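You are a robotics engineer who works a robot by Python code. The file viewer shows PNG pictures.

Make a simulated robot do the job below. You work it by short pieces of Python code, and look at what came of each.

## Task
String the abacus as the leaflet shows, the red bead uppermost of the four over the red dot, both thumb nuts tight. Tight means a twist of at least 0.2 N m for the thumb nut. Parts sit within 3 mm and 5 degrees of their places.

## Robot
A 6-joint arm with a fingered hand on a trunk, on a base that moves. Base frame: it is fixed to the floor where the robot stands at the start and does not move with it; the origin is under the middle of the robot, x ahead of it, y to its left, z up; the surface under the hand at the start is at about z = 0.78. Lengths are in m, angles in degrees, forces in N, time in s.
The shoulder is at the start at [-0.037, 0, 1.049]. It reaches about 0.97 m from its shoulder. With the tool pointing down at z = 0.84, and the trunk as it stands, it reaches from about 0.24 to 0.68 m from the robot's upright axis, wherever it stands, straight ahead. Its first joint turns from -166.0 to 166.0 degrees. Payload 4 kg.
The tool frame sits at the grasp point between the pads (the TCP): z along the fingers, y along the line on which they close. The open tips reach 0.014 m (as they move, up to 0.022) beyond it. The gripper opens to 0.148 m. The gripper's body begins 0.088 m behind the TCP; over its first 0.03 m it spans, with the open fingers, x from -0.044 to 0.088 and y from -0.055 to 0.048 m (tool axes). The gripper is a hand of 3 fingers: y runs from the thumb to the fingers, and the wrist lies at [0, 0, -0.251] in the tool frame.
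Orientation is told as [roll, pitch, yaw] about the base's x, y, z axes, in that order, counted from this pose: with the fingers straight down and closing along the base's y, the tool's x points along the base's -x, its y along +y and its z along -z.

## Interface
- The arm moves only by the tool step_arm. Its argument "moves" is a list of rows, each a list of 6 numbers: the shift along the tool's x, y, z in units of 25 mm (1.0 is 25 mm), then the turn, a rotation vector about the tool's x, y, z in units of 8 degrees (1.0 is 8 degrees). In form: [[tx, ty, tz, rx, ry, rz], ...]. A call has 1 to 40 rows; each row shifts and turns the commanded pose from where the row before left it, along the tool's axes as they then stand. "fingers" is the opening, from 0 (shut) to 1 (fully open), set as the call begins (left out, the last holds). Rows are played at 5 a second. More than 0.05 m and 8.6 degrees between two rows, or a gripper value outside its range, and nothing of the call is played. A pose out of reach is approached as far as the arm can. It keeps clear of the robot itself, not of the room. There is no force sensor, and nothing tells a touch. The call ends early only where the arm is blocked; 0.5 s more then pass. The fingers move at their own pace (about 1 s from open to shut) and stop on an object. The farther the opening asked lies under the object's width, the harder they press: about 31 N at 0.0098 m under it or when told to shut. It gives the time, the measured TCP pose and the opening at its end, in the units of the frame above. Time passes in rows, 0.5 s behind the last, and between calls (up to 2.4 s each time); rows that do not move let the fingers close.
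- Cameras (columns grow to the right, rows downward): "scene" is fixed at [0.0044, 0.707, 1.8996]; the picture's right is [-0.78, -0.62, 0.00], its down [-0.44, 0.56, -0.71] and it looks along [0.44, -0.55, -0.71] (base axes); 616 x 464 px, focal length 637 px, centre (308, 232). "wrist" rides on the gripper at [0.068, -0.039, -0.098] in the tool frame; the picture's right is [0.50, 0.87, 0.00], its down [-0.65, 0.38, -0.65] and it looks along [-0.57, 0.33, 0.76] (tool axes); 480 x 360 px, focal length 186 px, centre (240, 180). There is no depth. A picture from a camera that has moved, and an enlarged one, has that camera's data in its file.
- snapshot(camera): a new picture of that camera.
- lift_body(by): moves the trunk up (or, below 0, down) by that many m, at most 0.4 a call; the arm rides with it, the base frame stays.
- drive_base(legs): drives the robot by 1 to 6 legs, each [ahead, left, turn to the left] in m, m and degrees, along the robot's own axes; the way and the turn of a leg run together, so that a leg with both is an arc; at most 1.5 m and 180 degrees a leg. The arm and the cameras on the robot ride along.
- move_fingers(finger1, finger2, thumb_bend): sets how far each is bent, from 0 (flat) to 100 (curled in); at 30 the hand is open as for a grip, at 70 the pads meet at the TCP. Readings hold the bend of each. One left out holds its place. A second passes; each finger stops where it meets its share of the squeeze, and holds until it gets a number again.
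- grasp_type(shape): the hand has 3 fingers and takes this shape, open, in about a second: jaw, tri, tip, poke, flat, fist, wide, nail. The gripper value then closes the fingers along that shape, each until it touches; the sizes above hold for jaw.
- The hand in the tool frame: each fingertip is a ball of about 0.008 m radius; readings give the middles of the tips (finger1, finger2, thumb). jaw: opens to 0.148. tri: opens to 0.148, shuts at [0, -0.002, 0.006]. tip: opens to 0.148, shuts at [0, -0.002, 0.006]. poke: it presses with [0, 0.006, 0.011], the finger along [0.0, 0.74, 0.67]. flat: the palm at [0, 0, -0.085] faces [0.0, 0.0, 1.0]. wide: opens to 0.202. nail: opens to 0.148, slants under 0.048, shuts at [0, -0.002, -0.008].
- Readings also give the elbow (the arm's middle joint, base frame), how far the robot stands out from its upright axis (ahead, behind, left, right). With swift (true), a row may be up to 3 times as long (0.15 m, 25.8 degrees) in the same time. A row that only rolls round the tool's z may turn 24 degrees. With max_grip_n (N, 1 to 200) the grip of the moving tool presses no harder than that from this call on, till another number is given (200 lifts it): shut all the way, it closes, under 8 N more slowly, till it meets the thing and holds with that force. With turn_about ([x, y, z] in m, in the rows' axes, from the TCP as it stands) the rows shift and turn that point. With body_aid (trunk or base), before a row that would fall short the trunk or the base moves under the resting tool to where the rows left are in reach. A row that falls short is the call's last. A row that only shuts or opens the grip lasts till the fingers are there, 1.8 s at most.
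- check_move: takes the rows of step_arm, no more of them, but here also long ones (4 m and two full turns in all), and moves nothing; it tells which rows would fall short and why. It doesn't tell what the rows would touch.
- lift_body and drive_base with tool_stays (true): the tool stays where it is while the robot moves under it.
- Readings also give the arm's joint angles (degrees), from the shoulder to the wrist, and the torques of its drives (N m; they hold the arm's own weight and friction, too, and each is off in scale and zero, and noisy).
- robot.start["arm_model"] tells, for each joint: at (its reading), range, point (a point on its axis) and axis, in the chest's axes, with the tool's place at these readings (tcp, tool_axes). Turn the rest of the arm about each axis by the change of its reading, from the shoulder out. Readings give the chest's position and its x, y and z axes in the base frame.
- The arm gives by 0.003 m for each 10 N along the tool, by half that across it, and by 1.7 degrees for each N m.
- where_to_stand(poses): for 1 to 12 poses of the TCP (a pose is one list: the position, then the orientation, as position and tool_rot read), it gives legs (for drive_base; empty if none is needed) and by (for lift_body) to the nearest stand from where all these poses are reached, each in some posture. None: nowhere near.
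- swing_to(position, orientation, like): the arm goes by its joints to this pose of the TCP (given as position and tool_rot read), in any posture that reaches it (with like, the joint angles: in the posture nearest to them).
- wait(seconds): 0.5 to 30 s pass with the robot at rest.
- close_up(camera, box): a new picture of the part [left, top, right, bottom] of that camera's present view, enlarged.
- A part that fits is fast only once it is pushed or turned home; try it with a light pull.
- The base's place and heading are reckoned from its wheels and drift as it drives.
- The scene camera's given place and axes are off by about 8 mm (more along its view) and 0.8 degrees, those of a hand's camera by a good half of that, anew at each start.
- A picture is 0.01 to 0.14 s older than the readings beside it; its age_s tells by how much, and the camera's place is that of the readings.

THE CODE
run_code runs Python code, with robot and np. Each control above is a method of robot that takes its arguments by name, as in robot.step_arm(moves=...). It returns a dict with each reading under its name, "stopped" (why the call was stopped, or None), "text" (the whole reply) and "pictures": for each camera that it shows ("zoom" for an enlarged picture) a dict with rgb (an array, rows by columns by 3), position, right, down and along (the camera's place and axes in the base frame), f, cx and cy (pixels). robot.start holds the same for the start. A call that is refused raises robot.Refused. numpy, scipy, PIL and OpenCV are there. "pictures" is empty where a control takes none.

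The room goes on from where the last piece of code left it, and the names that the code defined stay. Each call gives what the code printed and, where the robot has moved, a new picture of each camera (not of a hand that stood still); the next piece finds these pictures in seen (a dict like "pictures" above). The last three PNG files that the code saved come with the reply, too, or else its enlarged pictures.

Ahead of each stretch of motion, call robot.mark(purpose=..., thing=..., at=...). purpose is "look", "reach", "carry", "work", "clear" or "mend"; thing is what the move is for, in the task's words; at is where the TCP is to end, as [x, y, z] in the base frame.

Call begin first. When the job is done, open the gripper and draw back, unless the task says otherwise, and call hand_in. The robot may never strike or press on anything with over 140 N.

Request:
begin()

```text
The code runs in /workdir/runs/start0.
clock: 0.0
position: [0.3401, -0.2952, 1.1275]
tool_rot: [0.0, 0.1, 0.0]
opening: 0.1477
shape: jaw
bend: [30.0, 30.0, 30.0]
fingertips: [[0.0707, 0.0408, 0.0063], [-0.0713, 0.0411, 0.0064], [0.0007, -0.0823, 0.0065]]
joint angles: [43.3, 7.0, 0.0, 85.3, 7.2, 80.2, -134.1]
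joint torques: [1.15, -13.4, -0.54, -6.73, 0.0, -0.07, 0.01]
elbow: [0.0857, -0.0589, 1.3987]
trunk travel left (down, up): [-0.2, 0.117]
robot x, y, heading: [-0.0009, -0.0028, -0.1]
stands out: [0.424, 0.309, 0.357, 0.386]
chest position: [-0.0675, 0.0005, 1.0535]
chest axes: [[0.9839, 0.0, -0.1789], [0.0, 1.0, 0.0], [0.1789, 0.0, 0.9839]]
at 0 s; pictures: scene, wrist
```

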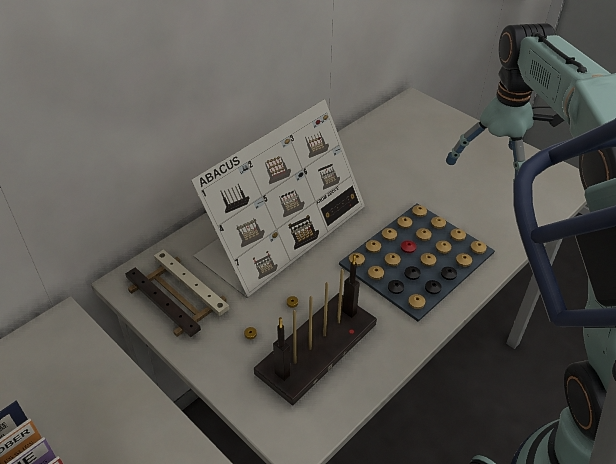

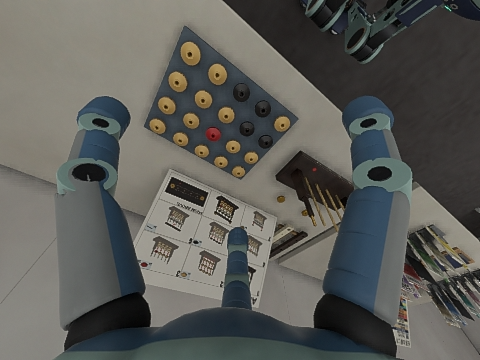

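```python
import json
print(robot.start.keys())
for k,v in robot.start.items():
    if k not in('pictures','text'): print(k,v)
from PIL import Image
def zoom(cam,box,name=None):
    r=robot.close_up(camera=cam,box=box)
    p=r['pictures']['zoom']
    if name: Image.fromarray(p['rgb']).save(name)
    return p
z=zoom('scene',[185,95,375,300],'leaf.png')
print({k:v for k,v in z.items() if k!='rgb'}, z['rgb'].shape)
for c,p in robot.start['pictures'].items(): print(c,{k:v for k,v in p.items() if k!='rgb'})
```

```text
dict_keys(['stopped', 'text', 'clock', 'position', 'tool_rot', 'opening', 'shape', 'bend', 'fingertips', 'joint angles', 'joint torques', 'elbow', 'trunk travel left (down, up)', 'robot x, y, heading', 'stands out', 'chest position', 'chest axes', 'pictures', 'arm_model'])
stopped None
clock 0.0
position [0.3401, -0.2952, 1.1275]
tool_rot [0.0, 0.1, 0.0]
opening 0.1477
shape jaw
bend [30.0, 30.0, 30.0]
fingertips [[0.0707, 0.0408, 0.0063], [-0.0713, 0.0411, 0.0064], [0.0007, -0.0823, 0.0065]]
joint angles [43.3, 7.0, 0.0, 85.3, 7.2, 80.2, -134.1]
joint torques [1.15, -13.4, -0.54, -6.73, 0.0, -0.07, 0.01]
elbow [0.0857, -0.0589, 1.3987]
trunk travel left (down, up) [-0.2, 0.117]
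robot x, y, heading [-0.0009, -0.0028, -0.1]
stands out [0.424, 0.309, 0.357, 0.386]
chest position [-0.0675, 0.0005, 1.0535]
chest axes [[0.9839, 0.0, -0.1789], [0.0, 1.0, 0.0], [0.1789, 0.0, 0.9839]]
arm_model {'at': [43.31, 7.0, 0.0, 85.31, 7.17, 80.21, -134.08], 'range': [[-164.0, 164.0], [-84.0, 118.0], [0.0, 0.0], [2.0, 147.0], [-164.0, 164.0], [-115.0, 115.0], [-172.0, 172.0]], 'point': [[0.03, 0.0, -0.1675], [0.03, 0.0, 0.0], [0.04, -0.0094, 0.1115], [0.0906, -0.0572, 0.367], [0.1722, -0.134, 0.4005], [0.343, -0.2951, 0.3911], [0.3556, -0.2951, 0.3222]], 'axis': [[0.0, 0.0, -1.0], [0.6859, 0.7277, 0.0], [0.0, 0.0, 0.0], [0.6859, 0.7277, 0.0], [0.7271, -0.6854, -0.0402], [0.6842, 0.7185, 0.1247], [0.1794, -0.0001, -0.9838]], 'slides': [False, False, False, False, False, False, False], 'tcp': [0.388, -0.2951, 0.1445], 'tool_axes': [[-0.9838, -0.0001, -0.1794], [-0.0001, 1.0, -0.0001], [0.1794, -0.0001, -0.9838]]}
{'position': array([0.0044, 0.707 , 1.8996]), 'right': array([-0.7848, -0.6198,  0.    ]), 'down': array([-0.4393,  0.5563, -0.7054]), 'along': array([ 0.4371, -0.5536, -0.7089]), 'f': 1442.7, 'cx': 371.4, 'cy': 310.1, 'age_s': 0.089} (464, 616, 3)
scene {'position': array([0.0044, 0.707 , 1.8996]), 'right': array([-0.7848, -0.6198,  0.    ]), 'down': array([-0.4393,  0.5563, -0.7054]), 'along': array([ 0.4371, -0.5536, -0.7089]), 'f': 637.4, 'cx': 308.0, 'cy': 232.0, 'age_s': 0.089}
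wrist {'position': array([ 0.2729, -0.333 ,  1.2265]), 'right': array([-5.013e-01,  8.653e-01, -4.000e-04]), 'down': array([0.6548, 0.3798, 0.6536]), 'along': array([ 0.5657,  0.3273, -0.7569]), 'f': 186.0, 'cx': 240.0, 'cy': 180.0, 'age_s': 0.082}
at 0 s; pictures: leaf.png
```

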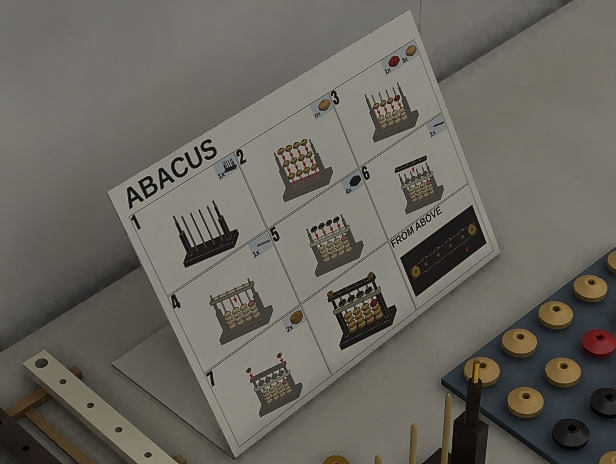

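```python
a=zoom('scene',[195,145,300,224]); b=zoom('scene',[255,110,360,189]); c=zoom('scene',[215,190,320,269]); d=zoom('scene',[270,160,375,239]); e=zoom('scene',[235,215,340,294])
for n,p in zip('abc',[a,b,c]): Image.fromarray(p['rgb']).resize((1232,928),Image.LANCZOS).save(n+'.png')
```

```text
at 0 s; pictures: a.png, b.png, c.png
```

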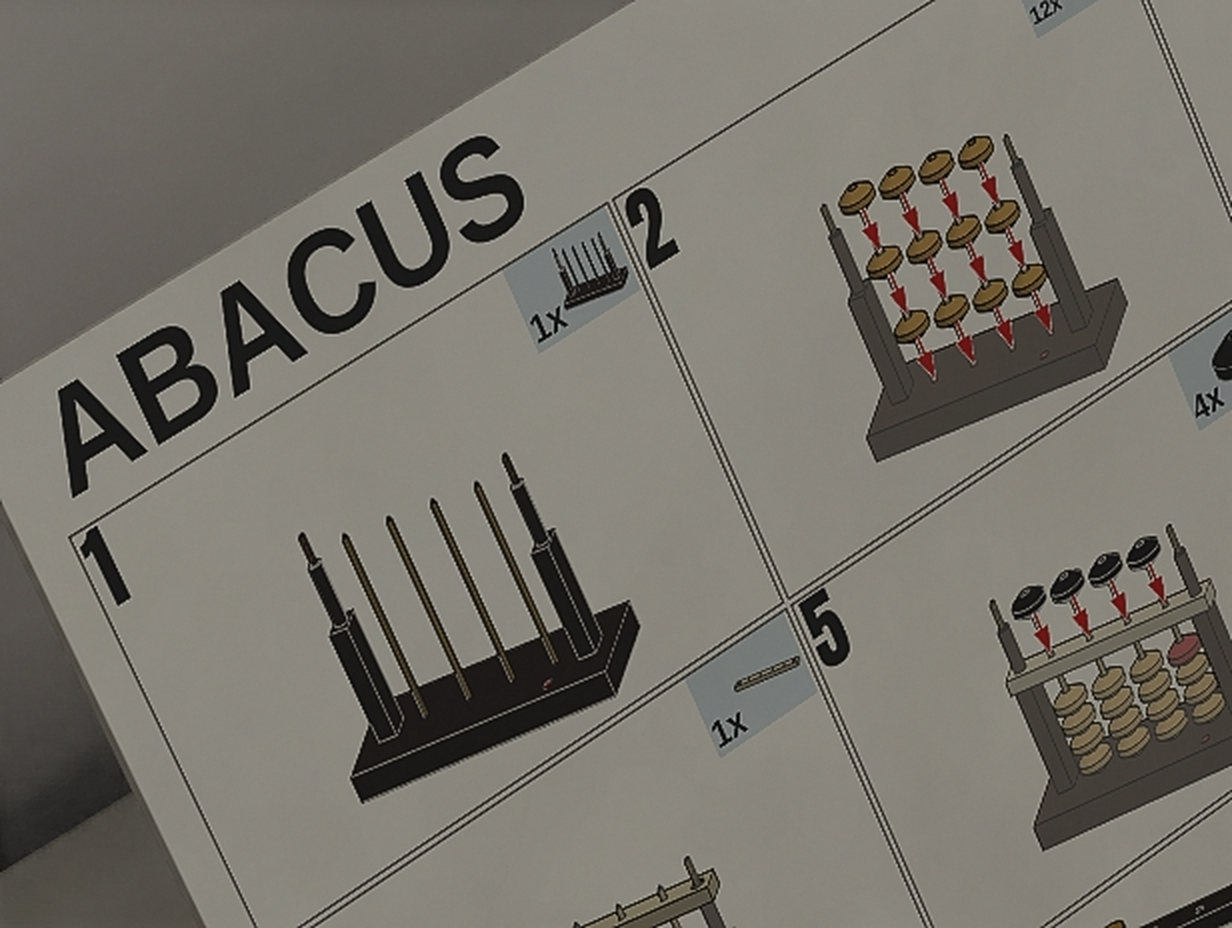

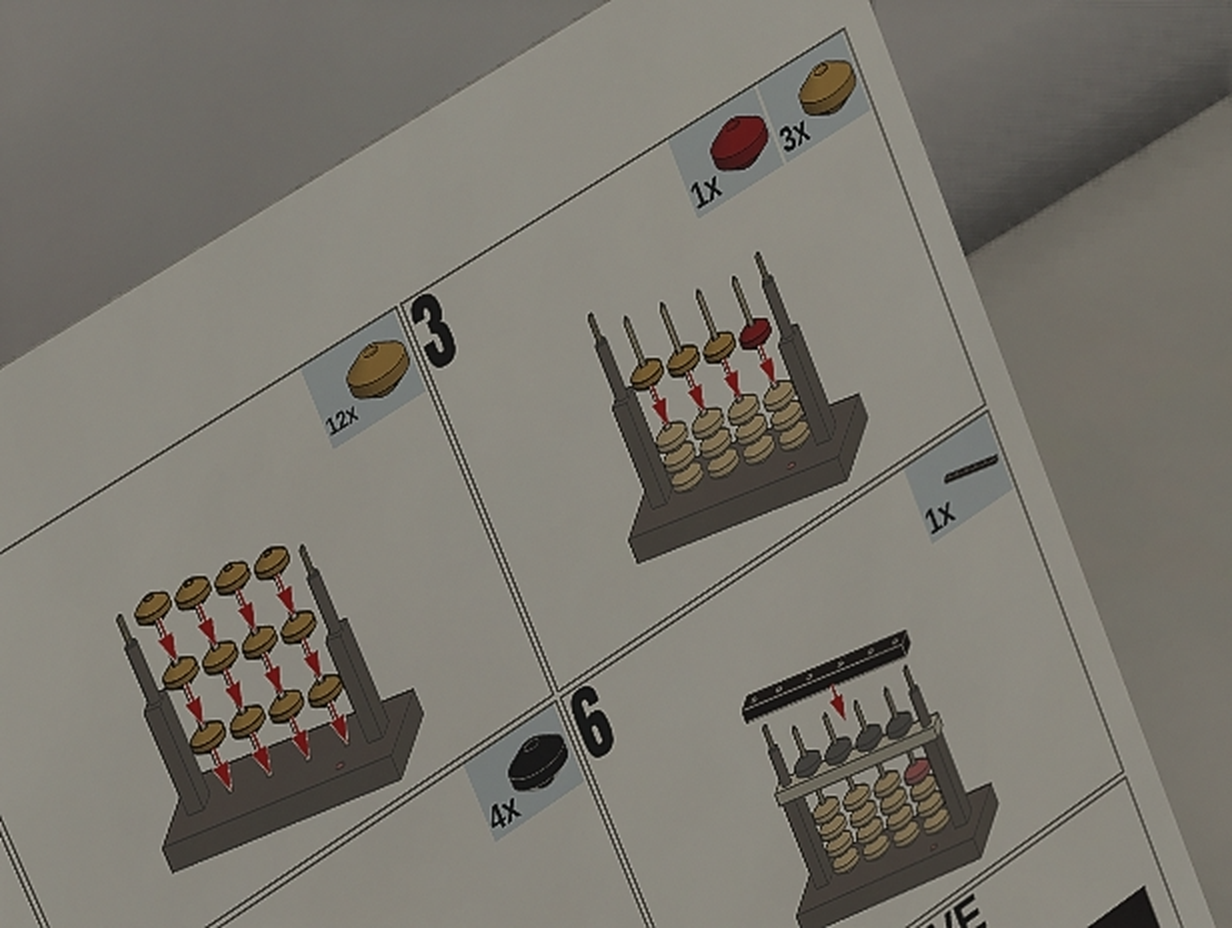

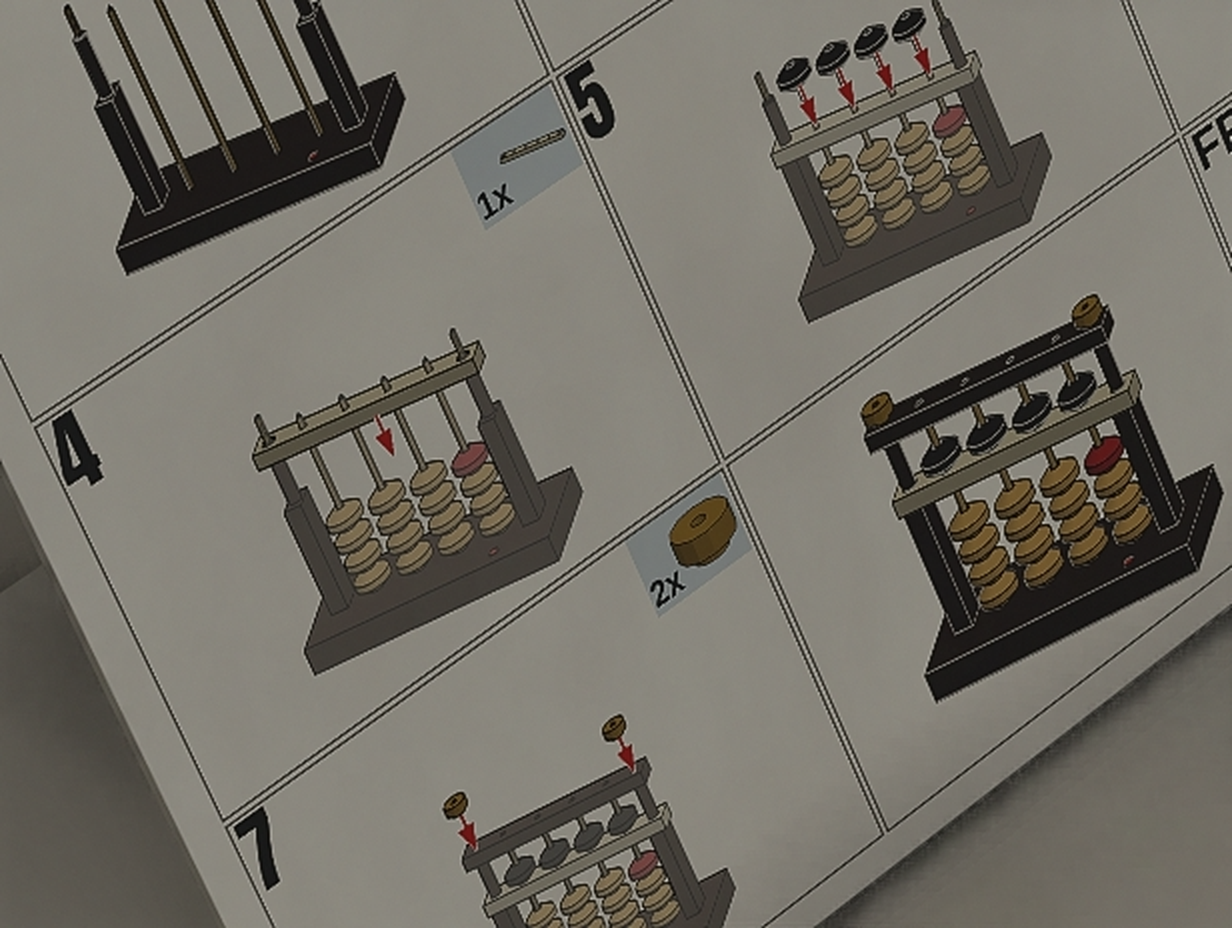

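```python
f=zoom('scene',[235,245,400,410])
for n,p in zip('def',[d,e,f]): Image.fromarray(p['rgb']).resize((1232,928),Image.LANCZOS).save(n+'.png')
```

```text
at 0 s; pictures: d.png, e.png, f.png
```

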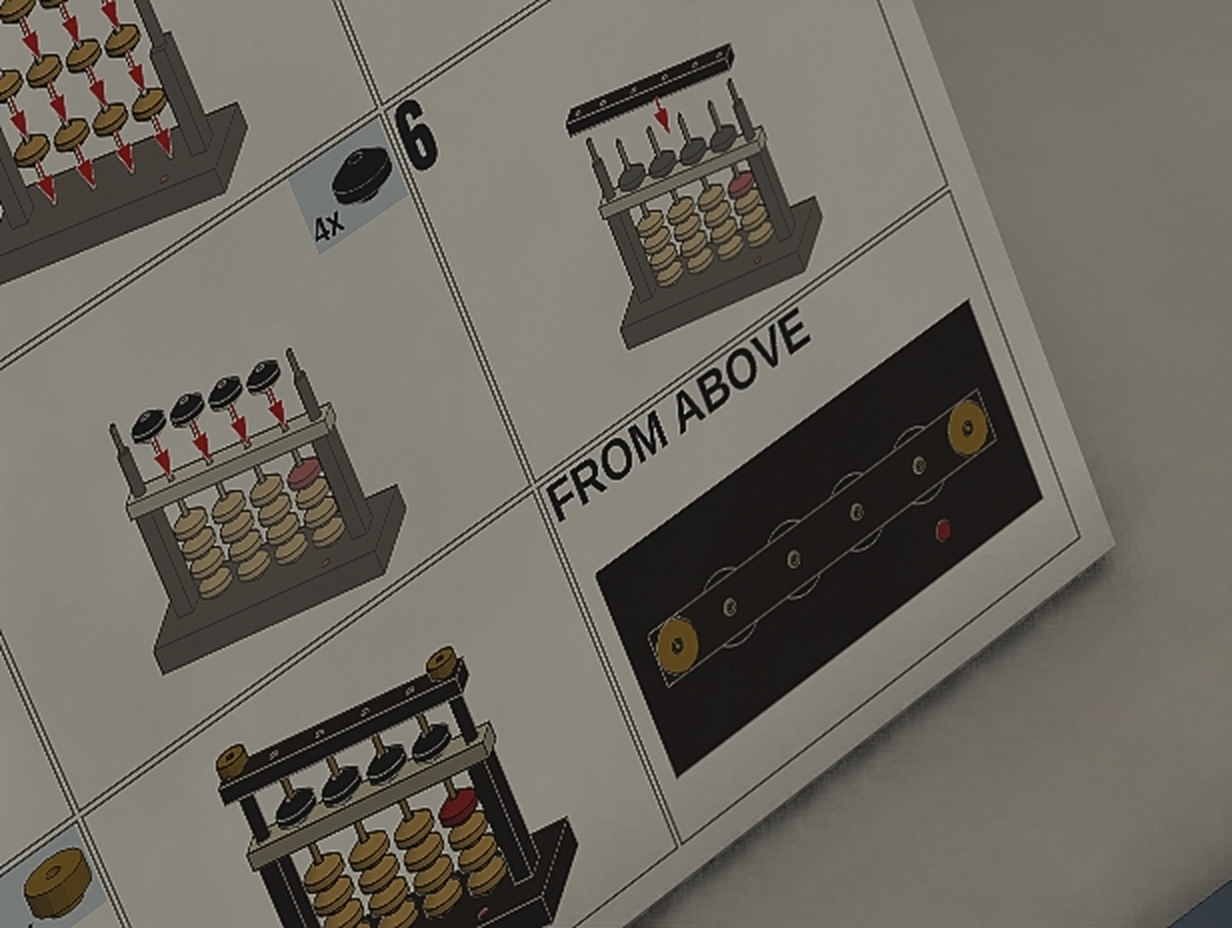

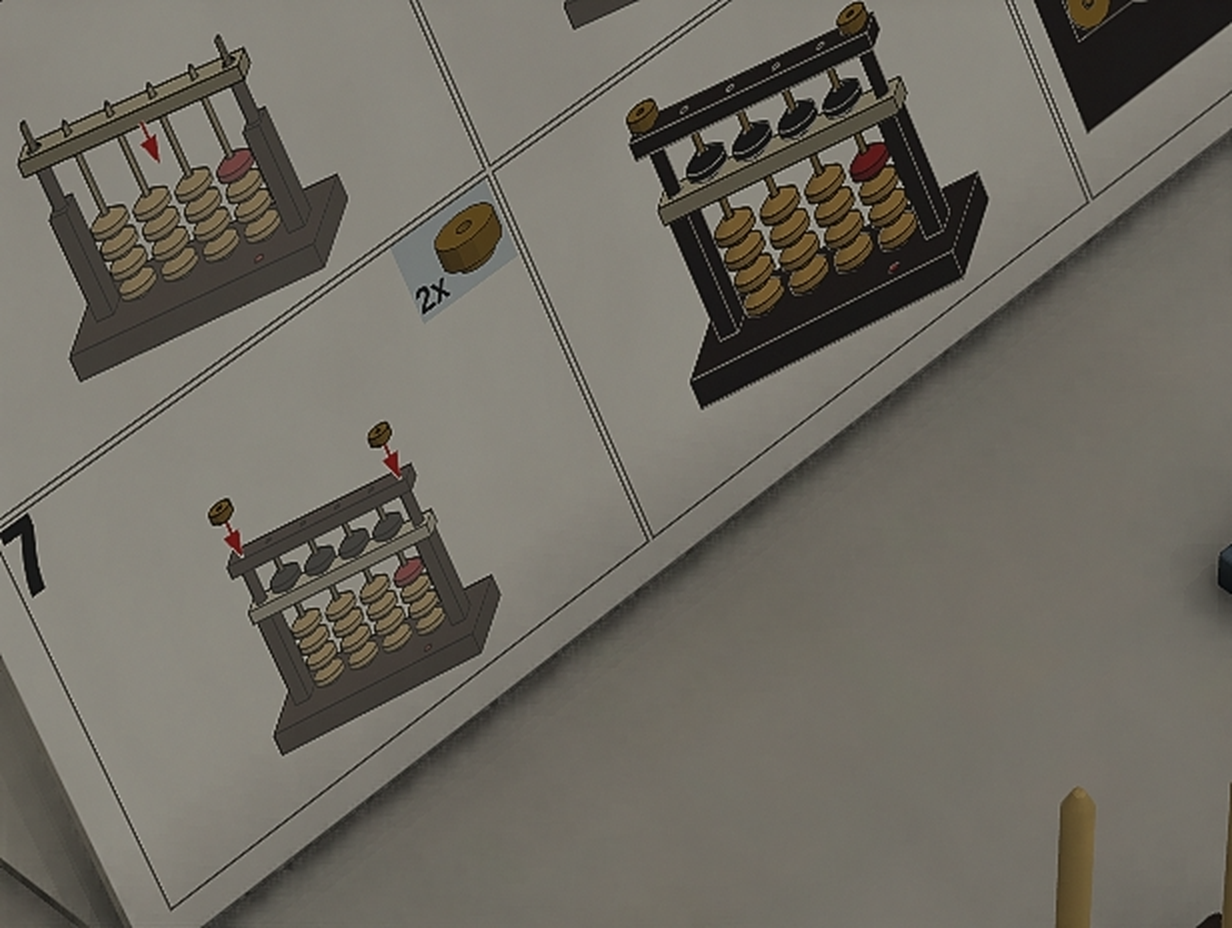

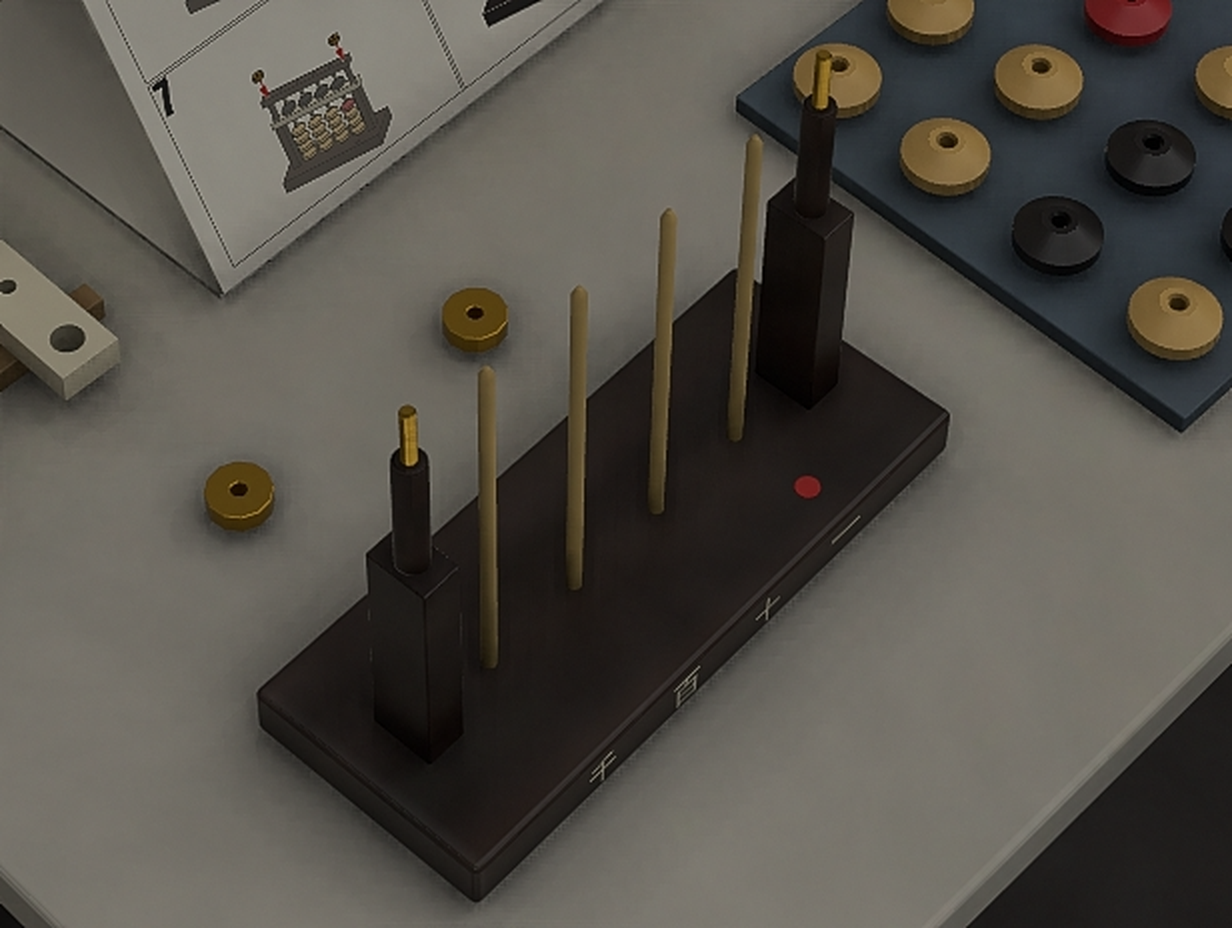

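```python
g=zoom('scene',[335,198,500,322]); h=zoom('scene',[110,240,245,342]); i=zoom('wrist',[130,10,370,250])
for n,p in zip('ghi',[g,h,i]): Image.fromarray(p['rgb']).resize((p['rgb'].shape[1]*2,p['rgb'].shape[0]*2),Image.LANCZOS).save(n+'.png')
for p in (f,g,h,i): print({k:v for k,v in p.items() if k!='rgb'}, p['rgb'].shape)
```

```text
{'position': array([0.0044, 0.707 , 1.8996]), 'right': array([-0.7848, -0.6198,  0.    ]), 'down': array([-0.4393,  0.5563, -0.7054]), 'along': array([ 0.4371, -0.5536, -0.7089]), 'f': 1792.5, 'cx': 281.3, 'cy': -36.6, 'age_s': 0.089} (464, 616, 3)
{'position': array([0.0044, 0.707 , 1.8996]), 'right': array([-0.7848, -0.6198,  0.    ]), 'down': array([-0.4393,  0.5563, -0.7054]), 'along': array([ 0.4371, -0.5536, -0.7089]), 'f': 2379.7, 'cx': -100.8, 'cy': 127.5, 'age_s': 0.089} (464, 616, 3)
{'position': array([0.0044, 0.707 , 1.8996]), 'right': array([-0.7848, -0.6198,  0.    ]), 'down': array([-0.4393,  0.5563, -0.7054]), 'along': array([ 0.4371, -0.5536, -0.7089]), 'f': 2899.6, 'cx': 901.6, 'cy': -36.4, 'age_s': 0.089} (464, 616, 3)
{'position': array([ 0.2729, -0.333 ,  1.2265]), 'right': array([-5.013e-01,  8.653e-01, -4.000e-04]), 'down': array([0.6548, 0.3798, 0.6536]), 'along': array([ 0.5657,  0.3273, -0.7569]), 'f': 279.1, 'cx': 225.0, 'cy': 255.0, 'age_s': 0.082} (360, 480, 3)
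at 0 s; pictures: g.png, h.png, i.png
```

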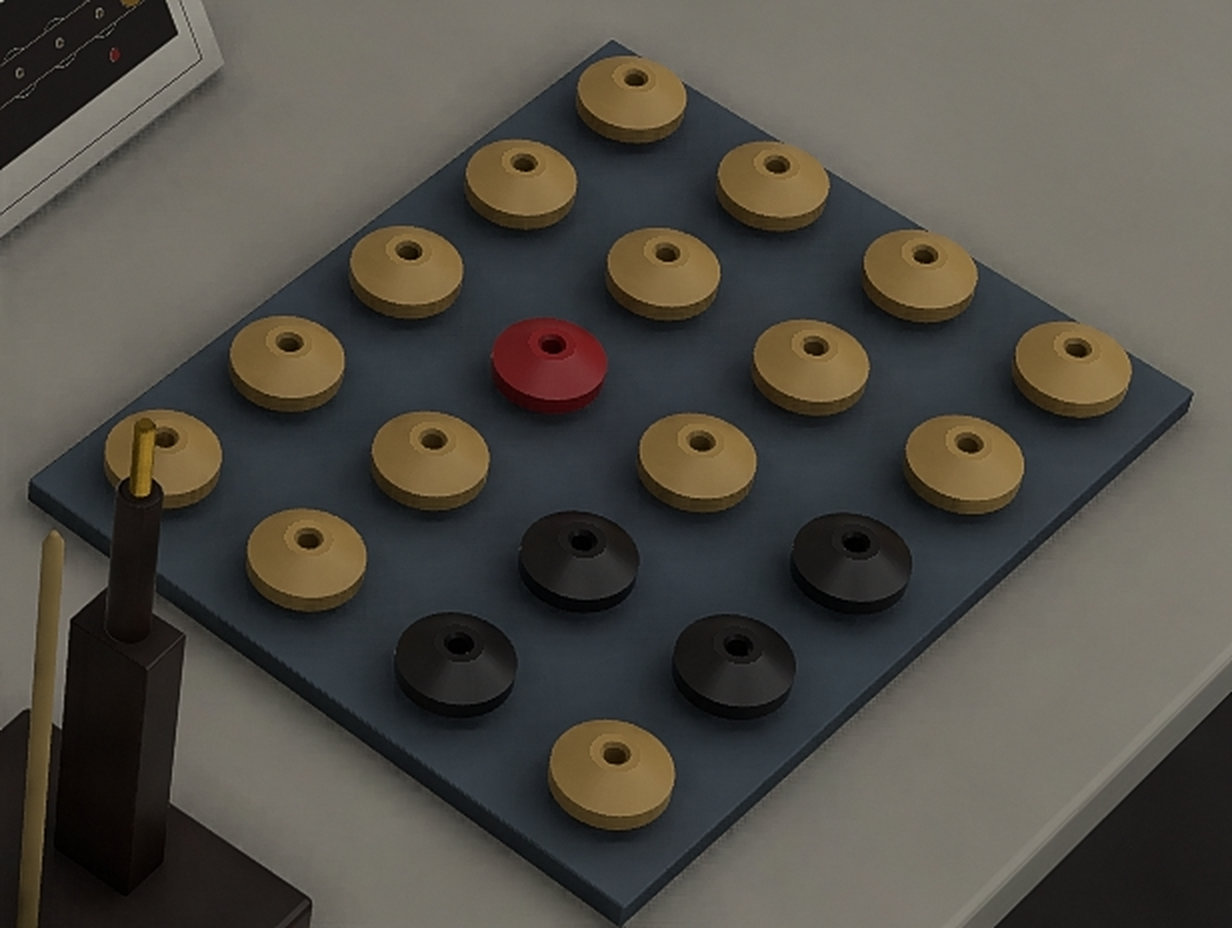

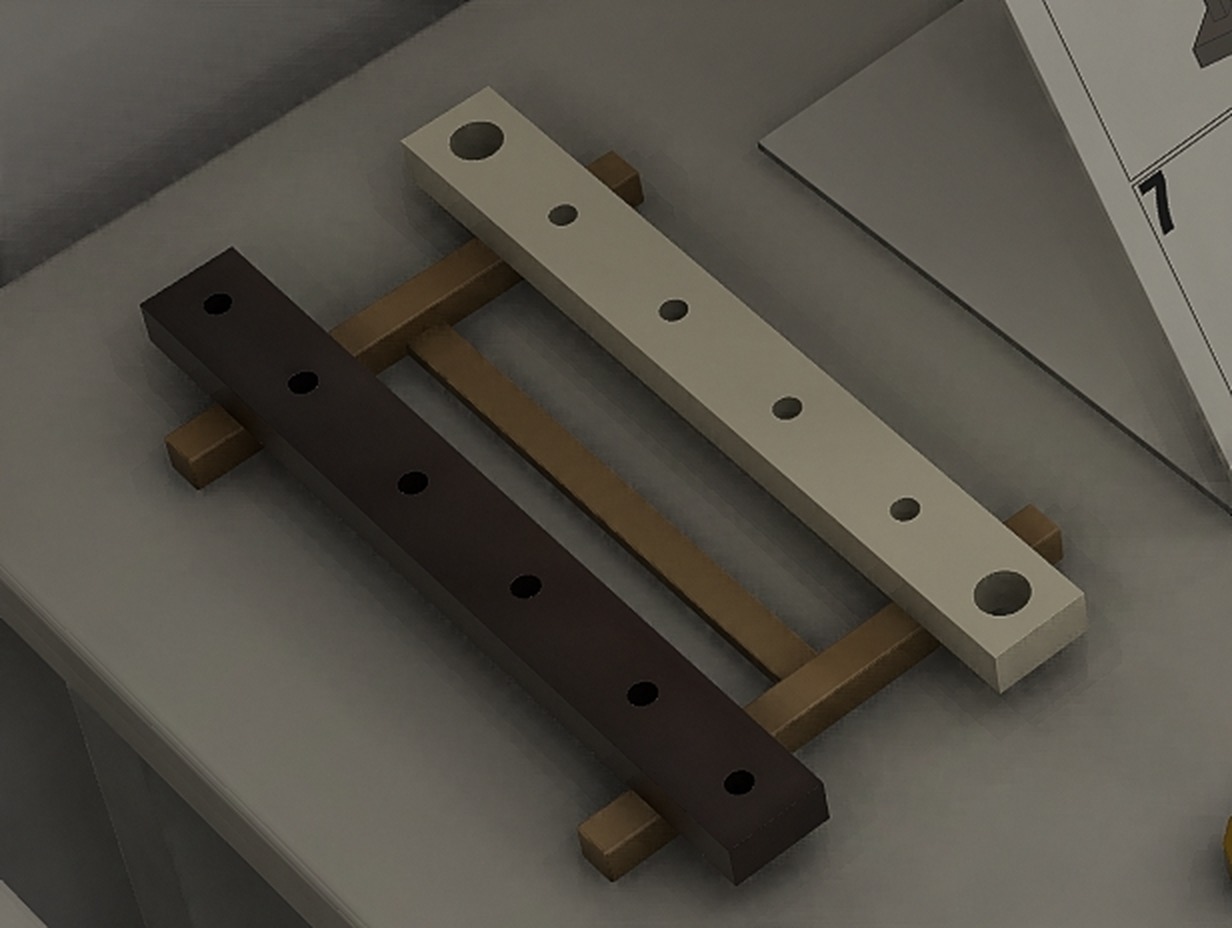

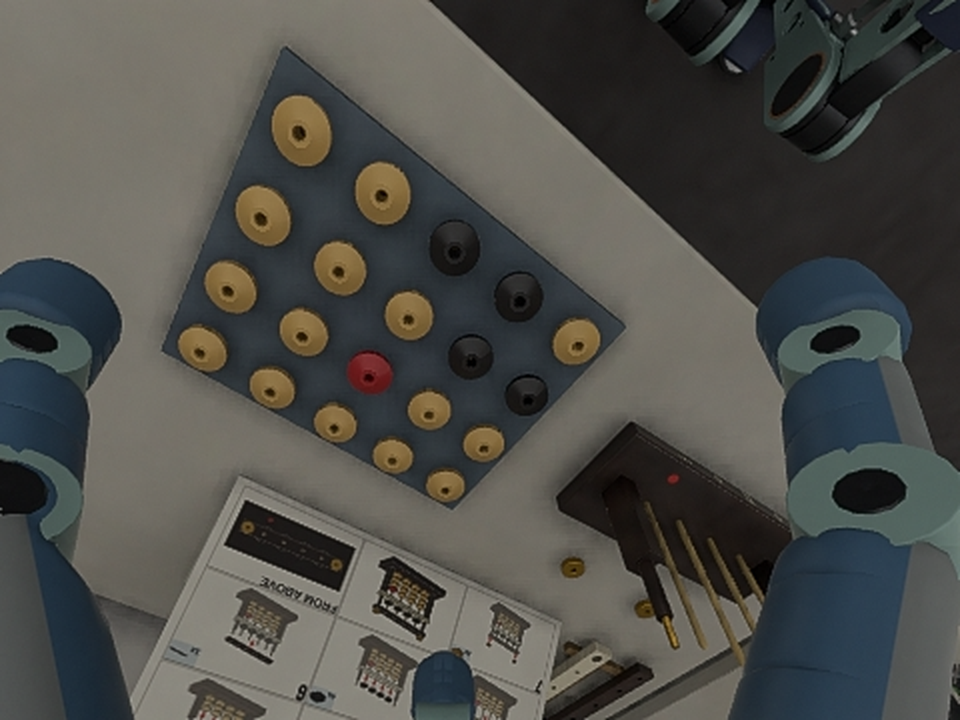

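```python
from scipy.spatial.transform import Rotation as Rot
np.set_printoptions(precision=4,suppress=True,linewidth=160)
def ray(p,u,v):
    d=p['along']+p['right']*(u-p['cx'])/p['f']+p['down']*(v-p['cy'])/p['f']
    return np.array(p['position']),d/np.linalg.norm(d)
def onz(p,u,v,z):
    o,d=ray(p,u,v); return o+d*(z-o[2])/d[2]
def proj(p,X):
    X=np.asarray(X)-p['position']; zz=X@p['along']
    return np.stack([p['cx']+p['f']*(X@p['right'])/zz,p['cy']+p['f']*(X@p['down'])/zz],-1)
def tri(rays):
    A=np.zeros((3,3));b=np.zeros(3)
    for o,d in rays:
        M=np.eye(3)-np.outer(d,d);A+=M;b+=M@o
    X=np.linalg.solve(A,b)
    return X,[np.linalg.norm(np.cross(X-o,d)) for o,d in rays]
# tray corners & holes
for n,(u,v),(u2,v2) in [('c1',(1193,390),(285,47)),('c2',(621,908),(625,326)),('c3',(29,484),(453,507)),('c4',(612,41),(163,349)),('red',(552,344),(369,377)),('b',(1077,347),(298,133)),('b',(616,753),(578,345))]:
    print(n,tri([ray(g,u/2,v/2),ray(i,u2/2,v2/2)]))
print('dot',tri([ray(f,807/2,487/2),ray(i,673/2,479/2)]))
print('stud',tri([ray(f,823/2,55/2),ray(i,675/2,647/2)]))
print('rod4',tri([ray(f,755/2,137/2),ray(i,703/2,647/2)]))
print('nut',tri([ray(f,475/2,313/2),ray(i,573/2,569/2)]))
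print('base bottom',onz(f,477/2,903/2,.78),onz(f,259/2,722/2,.78),onz(f,948/2,443/2,.78))
for z0 in(0.795,0.8):
  print('base top',onz(f,477/2,870/2,z0),onz(f,259/2,693/2,z0),onz(f,949/2,413/2,z0),onz(f,734/2,269/2,z0))
  for u,v in[(489,664),(575,585),(656,510),(735,437)]: print(onz(f,u/2,v/2,z0))
print('bead dia', np.linalg.norm(onz(g,492/2,364/2,.80)-onz(g,608/2,364/2,.80)))
print('bead hole', np.linalg.norm(onz(g,539/2,344/2,.81)-onz(g,566/2,344/2,.81)))
print('nut dia', np.linalg.norm(onz(f,205/2,490/2,.79)-onz(f,274/2,490/2,.79)), onz(f,239/2,489/2,.793),onz(f,475/2,313/2,.793))
for u,v in [(476,140),(563,214),(673,310),(787,408),(904,509),(1002,592),(217,303),(303,382),(413,482),(525,586),(642,693),(739,782)]: print(onz(h,u/2,v/2,.805))
for u,v in [(489,86),(402,142),(998,655),(1085,595),(232,247),(141,305),(733,850),(824,783)]: print('c',onz(h,u/2,v/2,.805))
```

```text
c1 (array([ 0.3229, -0.4235,  0.7533]), [np.float64(0.012269625447476876), np.float64(0.01226962544747683)])
c2 (array([ 0.353 , -0.1129,  0.7704]), [np.float64(0.010148297205939452), np.float64(0.010148297205939726)])
c3 (array([ 0.5876, -0.1397,  0.779 ]), [np.float64(0.011880087343899776), np.float64(0.011880087343899866)])
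c4 (array([ 0.5532, -0.4346,  0.7822]), [np.float64(0.015283996314355078), np.float64(0.015283996314354915)])
red (array([ 0.4848, -0.28  ,  0.7961]), [np.float64(0.013845527091369731), np.float64(0.013845527091369448)])
b (array([ 0.3565, -0.3957,  0.7778]), [np.float64(0.01350628196548673), np.float64(0.013506281965486665)])
b (array([ 0.3787, -0.1461,  0.7927]), [np.float64(0.011238847972688789), np.float64(0.01123884797268876)])
dot (array([0.4403, 0.0183, 0.7953]), [np.float64(0.01056526907652508), np.float64(0.010565269076524978)])
stud (array([ 0.4729, -0.0234,  0.9816]), [np.float64(0.011716314252084501), np.float64(0.011716314252084472)])
rod4 (array([0.4751, 0.0129, 0.9679]), [np.float64(0.011083419098716402), np.float64(0.011083419098716202)])
nut (array([0.5968, 0.0225, 0.7847]), [np.float64(0.010382510786547635), np.float64(0.010382510786547474)])
base bottom [0.4222 0.2257 0.78  ] [0.5298 0.2183 0.78  ] [ 0.4043 -0.0391  0.78  ]
base top [0.4246 0.2224 0.795 ] [0.5308 0.2159 0.795 ] [ 0.4066 -0.0412  0.795 ] [ 0.5133 -0.0474  0.795 ]
[0.4738 0.1553 0.795 ]
[0.4704 0.1094 0.795 ]
[0.4673 0.0643 0.795 ]
[0.4642 0.0188 0.795 ]
base top [0.4227 0.2246 0.8   ] [0.5284 0.2181 0.8   ] [ 0.4048 -0.0378  0.8   ] [ 0.511 -0.044  0.8  ]
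[0.4717 0.1578 0.8   ]
[0.4683 0.1121 0.8   ]
[0.4652 0.0672 0.8   ]
[0.4621 0.0219 0.8   ]
bead dia 0.03696436053339367
bead hole 0.008560526956436703
nut dia 0.026054082798825224 [0.5972 0.1528 0.793 ] [0.581  0.0323 0.793 ]
[0.8991 0.124  0.805 ]
[0.8627 0.1278 0.805 ]
[0.8173 0.1331 0.805 ]
[0.7721 0.138  0.805 ]
[0.727  0.1431 0.805 ]
[0.6907 0.1468 0.805 ]
[0.9085 0.2022 0.805 ]
[0.8719 0.2062 0.805 ]
[0.8266 0.211  0.805 ]
[0.7815 0.2162 0.805 ]
[0.7362 0.2211 0.805 ]
[0.6997 0.2251 0.805 ]
c [0.9107 0.1089 0.805 ]
c [0.9135 0.1363 0.805 ]
c [0.6783 0.1611 0.805 ]
c [0.6745 0.1352 0.805 ]
c [0.92   0.1874 0.805 ]
c [0.9229 0.2144 0.805 ]
c [0.6869 0.2395 0.805 ]
c [0.684  0.2131 0.805 ]
at 0 s; pictures: none, as the robot has not moved
```

```python
def show(p,name,s=2,gain=1.0):
    im=np.clip(p['rgb'].astype(float)*gain,0,255).astype(np.uint8)
    Image.fromarray(im).resize((im.shape[1]*s,im.shape[0]*s),Image.LANCZOS).save(name)
j=zoom('scene',[425,60,585,180]); show(j,'a.png',gain=1.4)
show(robot.start['pictures']['wrist'],'b.png',3,1.4)
show(robot.start['pictures']['scene'],'c.png',2,1.4)
for P in ([[0.80,0.135,0.82,0,0,0]],[[0.805,0.215,0.82,0,0,0]],[[0.60,0.153,0.80,0,0,26],[0.36,-0.40,0.81,0,0,10],[0.56,-0.42,0.81,0,0,26],[0.47,0.19,1.02,0,0,26]],[[0.805,0.215,0.82,0,0,0],[0.80,0.135,0.82,0,0,0],[0.47,0.09,1.02,0,0,-94],[0.47,0.09,.92,0,0,-94],[0.38,-0.15,0.81,0,0,26]]):
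    try: print(robot.where_to_stand(poses=P)['text'])
    except Exception as e: print(e)
```

```text
legs: [[0.225, 0.0, 0.0]]
by: 0.0
legs: [[0.225, 0.0, 0.0]]
by: 0.0
legs: [[0.15, -0.075, 0.0]]
by: 0.0
legs: [[0.15, 0.075, 0.0], [0.0, 0.0, -30.0]]
by: 0.1
at 0 s; pictures: scene, wrist, a.png, b.png, c.png
```

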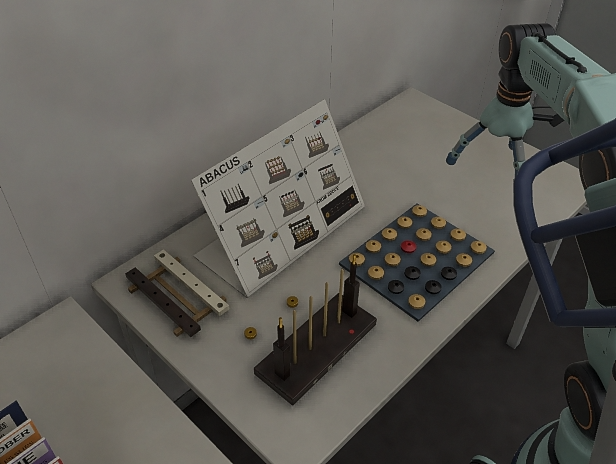

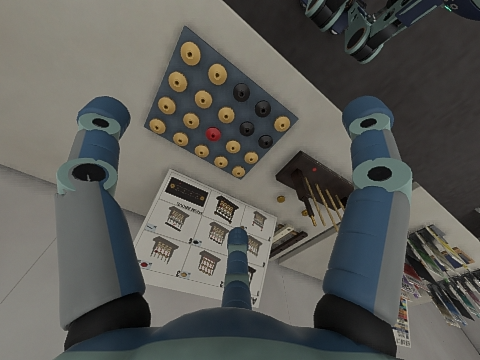

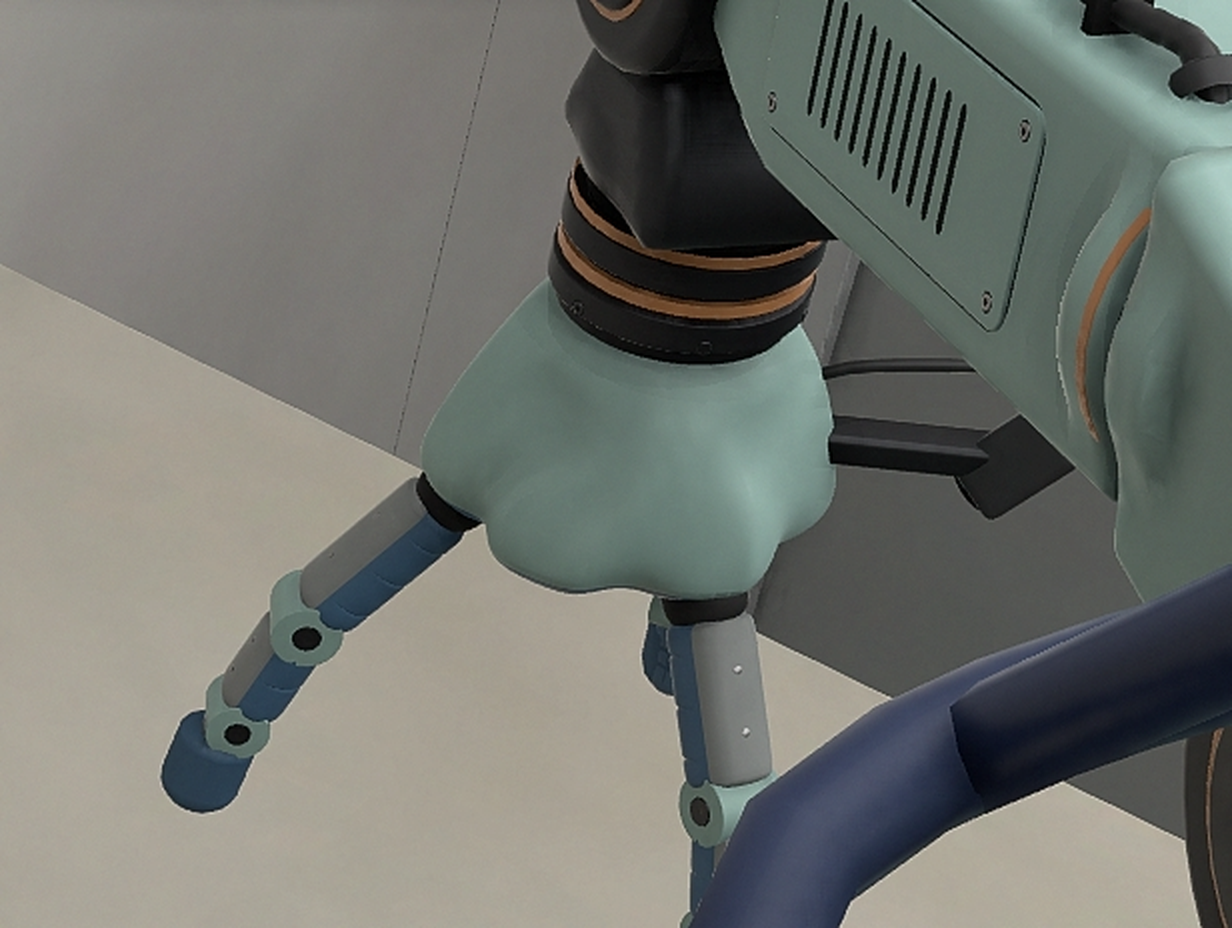

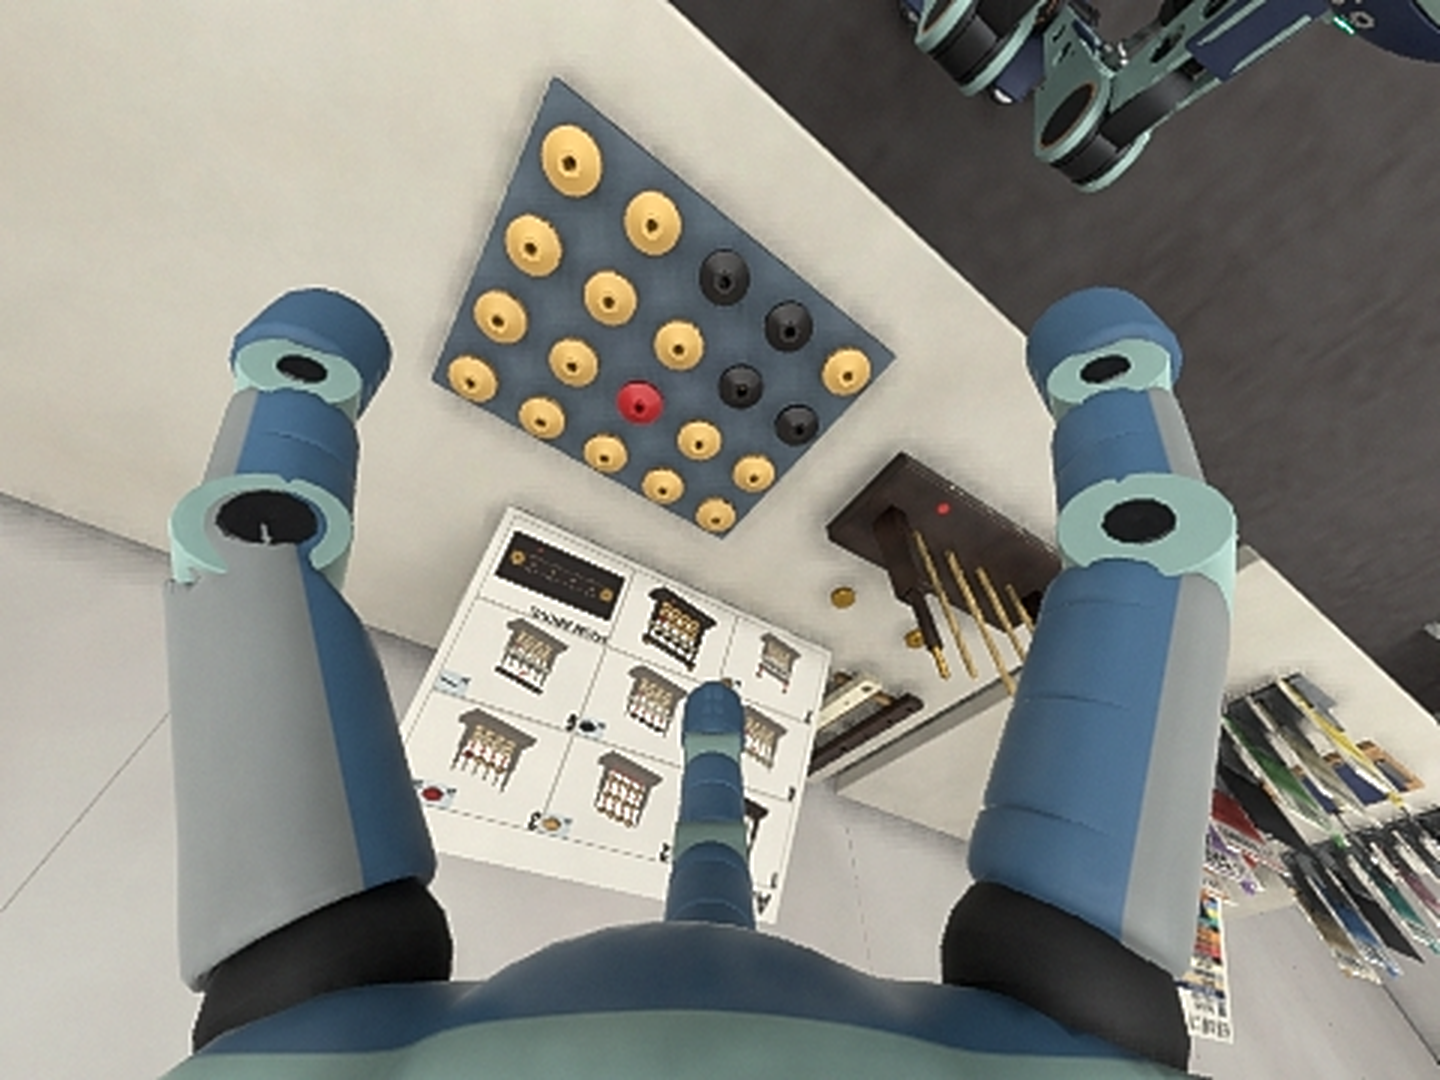

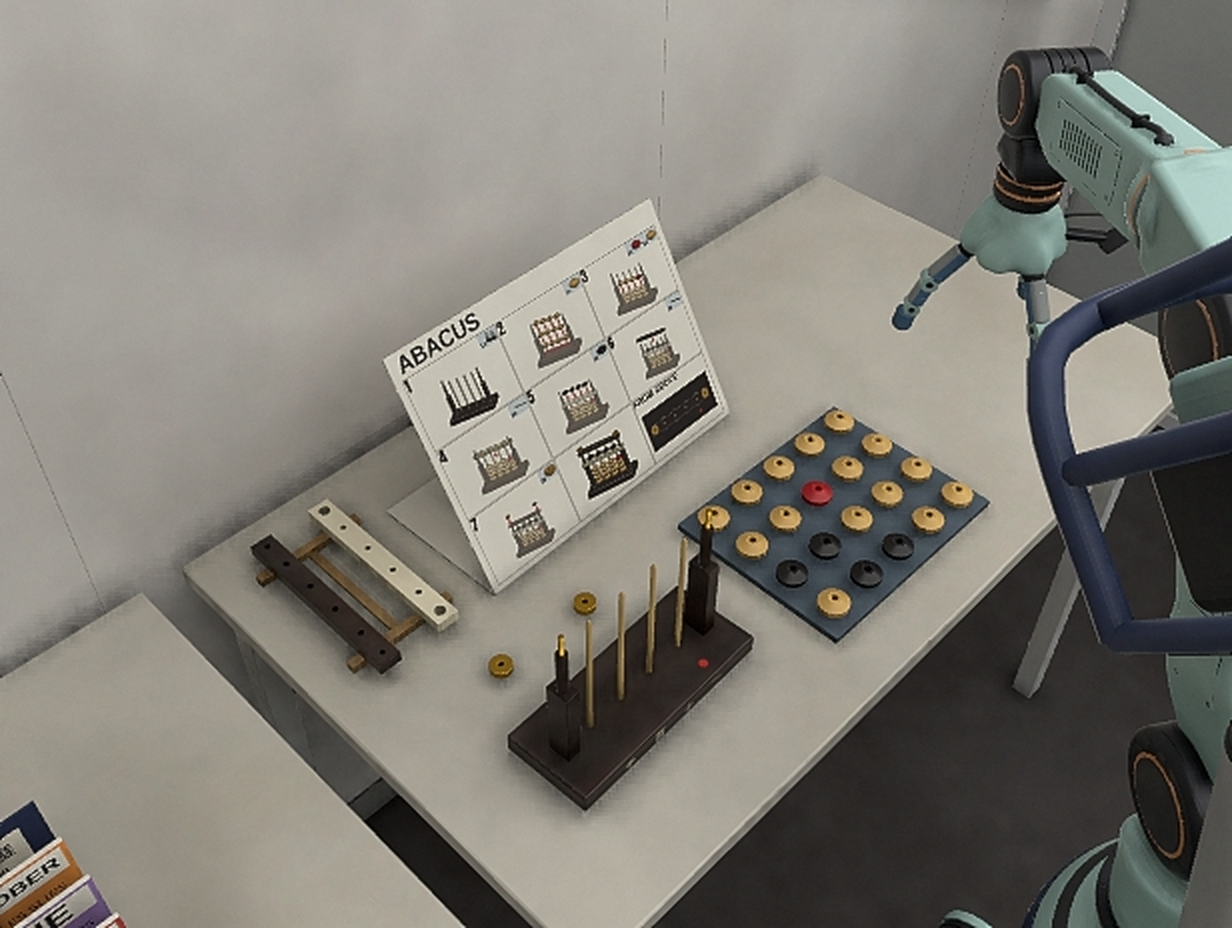

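```python
S0=robot.start['pictures']['scene']
for n,(u,v) in dict(tab_backleft=(92,284),tab_backright=(412,88),front1=(322,464),front2=(520,268),left=(262,464),leaf_bl=(247,297),leaf_br=(365,207),leaf_foot=(194,256)).items(): print(n,onz(S0,u,v,.78))
for z0 in (0.98,1.0,1.02,1.04): print(z0,onz(S0,192,179,z0),onz(S0,326,100,z0))
P=[[0.80,0.135,0.82,0,0,-6],[0.805,0.215,0.82,0,0,-6],[0.805,0.215,0.90,0,0,-6],[0.47,0.09,1.03,0,0,-94],[0.47,0.09,.92,0,0,-94],[0.38,-0.146,0.81,0,0,0],[0.356,-0.396,0.81,0,0,0],[0.55,-0.41,0.81,0,0,0],[0.464,0.019,0.96,0,0,26],[0.474,0.155,0.96,0,0,26],[0.6,0.153,0.8,0,0,26],[0.46,-0.02,1.0,0,0,-90]]
print(robot.where_to_stand(poses=P)['text'])
print(robot.where_to_stand(poses=P[3:])['text'])
print(robot.where_to_stand(poses=[[0.86,0.0,0.82,0,0,-6]])['text'])
print(robot.where_to_stand(poses=[[0.92,0.2,0.82,0,0,-6]])['text'])
print(robot.where_to_stand(poses=[[0.98,0.2,0.82,0,0,-6]])['text'])
R0=np.diag([-1.,1,-1])
def Rof(rpy): return Rot.from_euler('xyz',rpy,degrees=True).as_matrix()@R0
def chk(p0,r0,p1,r1):
    Ra,Rb=Rof(r0),Rof(r1)
    row=list(Ra.T@(np.array(p1)-p0)/0.025)+list(Rot.from_matrix(Ra.T@Rb).as_rotvec(degrees=True)/8)
    return robot.check_move(moves=[row])['text']
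s=robot.start
for p1 in ([0.805,0.215,0.82],[0.55,-0.41,0.81],[0.72,0,0.82],[0.68,0,0.82],[0.66,0,0.82],[0.25,-0.1,0.81],[0.27,0.05,1.0]):
    print(p1,chk(np.array(s['position']),s['tool_rot'],p1,[0,0,0]))
```

```text
tab_backleft [0.979  0.2714 0.78  ]
tab_backright [ 0.8362 -0.883   0.78  ]
front1 [0.3058 0.2841 0.78  ]
front2 [ 0.2306 -0.3821  0.78  ]
left [0.3915 0.3518 0.78  ]
leaf_bl [0.6746 0.0796 0.78  ]
leaf_br [ 0.6357 -0.3298  0.78  ]
leaf_foot [0.8583 0.0649 0.78  ]
0.98 [0.8762 0.0182 0.98  ] [ 0.831  -0.4144  0.98  ]
1.0 [0.8572 0.0332 1.    ] [ 0.813 -0.39   1.   ]
1.02 [0.8383 0.0481 1.02  ] [ 0.7951 -0.3656  1.02  ]
1.04 [0.8193 0.0631 1.04  ] [ 0.7771 -0.3412  1.04  ]
legs: [[0.15, 0.075, 0.0], [0.0, 0.0, -30.0]]
by: 0.1
legs: [[0.15, 0.0, 0.0]]
by: 0.0
legs: [[0.225, 0.0, 0.0]]
by: 0.0
legs: None
by: None
legs: None
by: None
[0.805, 0.215, 0.82] would fall short: row 1 (row 1: the arm is stretched; short by 0.212 m and 0.0 degrees; no clear posture reaches the last pose from here; it does with the base 0.3 m ahead and 0.0 to the left; with body_aid the robot looks for a place from which the rows are in reach)
fingertips at the last pose, as now bent (base frame): [[0.735, 0.256, 0.814], [0.877, 0.256, 0.814], [0.806, 0.133, 0.814]]
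[0.55, -0.41, 0.81] every row is in reach
fingertips at the last pose, as now bent (base frame): [[0.481, -0.369, 0.803], [0.623, -0.369, 0.804], [0.552, -0.492, 0.804]]
[0.72, 0, 0.82] would fall short: row 1 (row 1: the arm is stretched; short by 0.055 m and 0.0 degrees; no clear posture reaches the last pose from here; it does with the base 0.1 m ahead and 0.0 to the left; it does with the tool turned by [0.0, -30.0, 0.0] degrees about the base axes; with body_aid the robot looks for a place from which the rows are in reach)
fingertips at the last pose, as now bent (base frame): [[0.65, 0.041, 0.814], [0.792, 0.041, 0.814], [0.721, -0.082, 0.814]]
[0.68, 0, 0.82] every row is in reach
fingertips at the last pose, as now bent (base frame): [[0.61, 0.041, 0.814], [0.752, 0.041, 0.814], [0.681, -0.082, 0.814]]
[0.66, 0, 0.82] every row is in reach
fingertips at the last pose, as now bent (base frame): [[0.59, 0.041, 0.814], [0.732, 0.041, 0.814], [0.661, -0.082, 0.814]]
[0.25, -0.1, 0.81] every row is in reach
fingertips at the last pose, as now bent (base frame): [[0.18, -0.059, 0.803], [0.322, -0.059, 0.803], [0.252, -0.182, 0.803]]
[0.27, 0.05, 1.0] every row is in reach
fingertips at the last pose, as now bent (base frame): [[0.2, 0.091, 0.993], [0.342, 0.091, 0.993], [0.271, -0.032, 0.993]]
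at 0 s; pictures: scene, wrist
```

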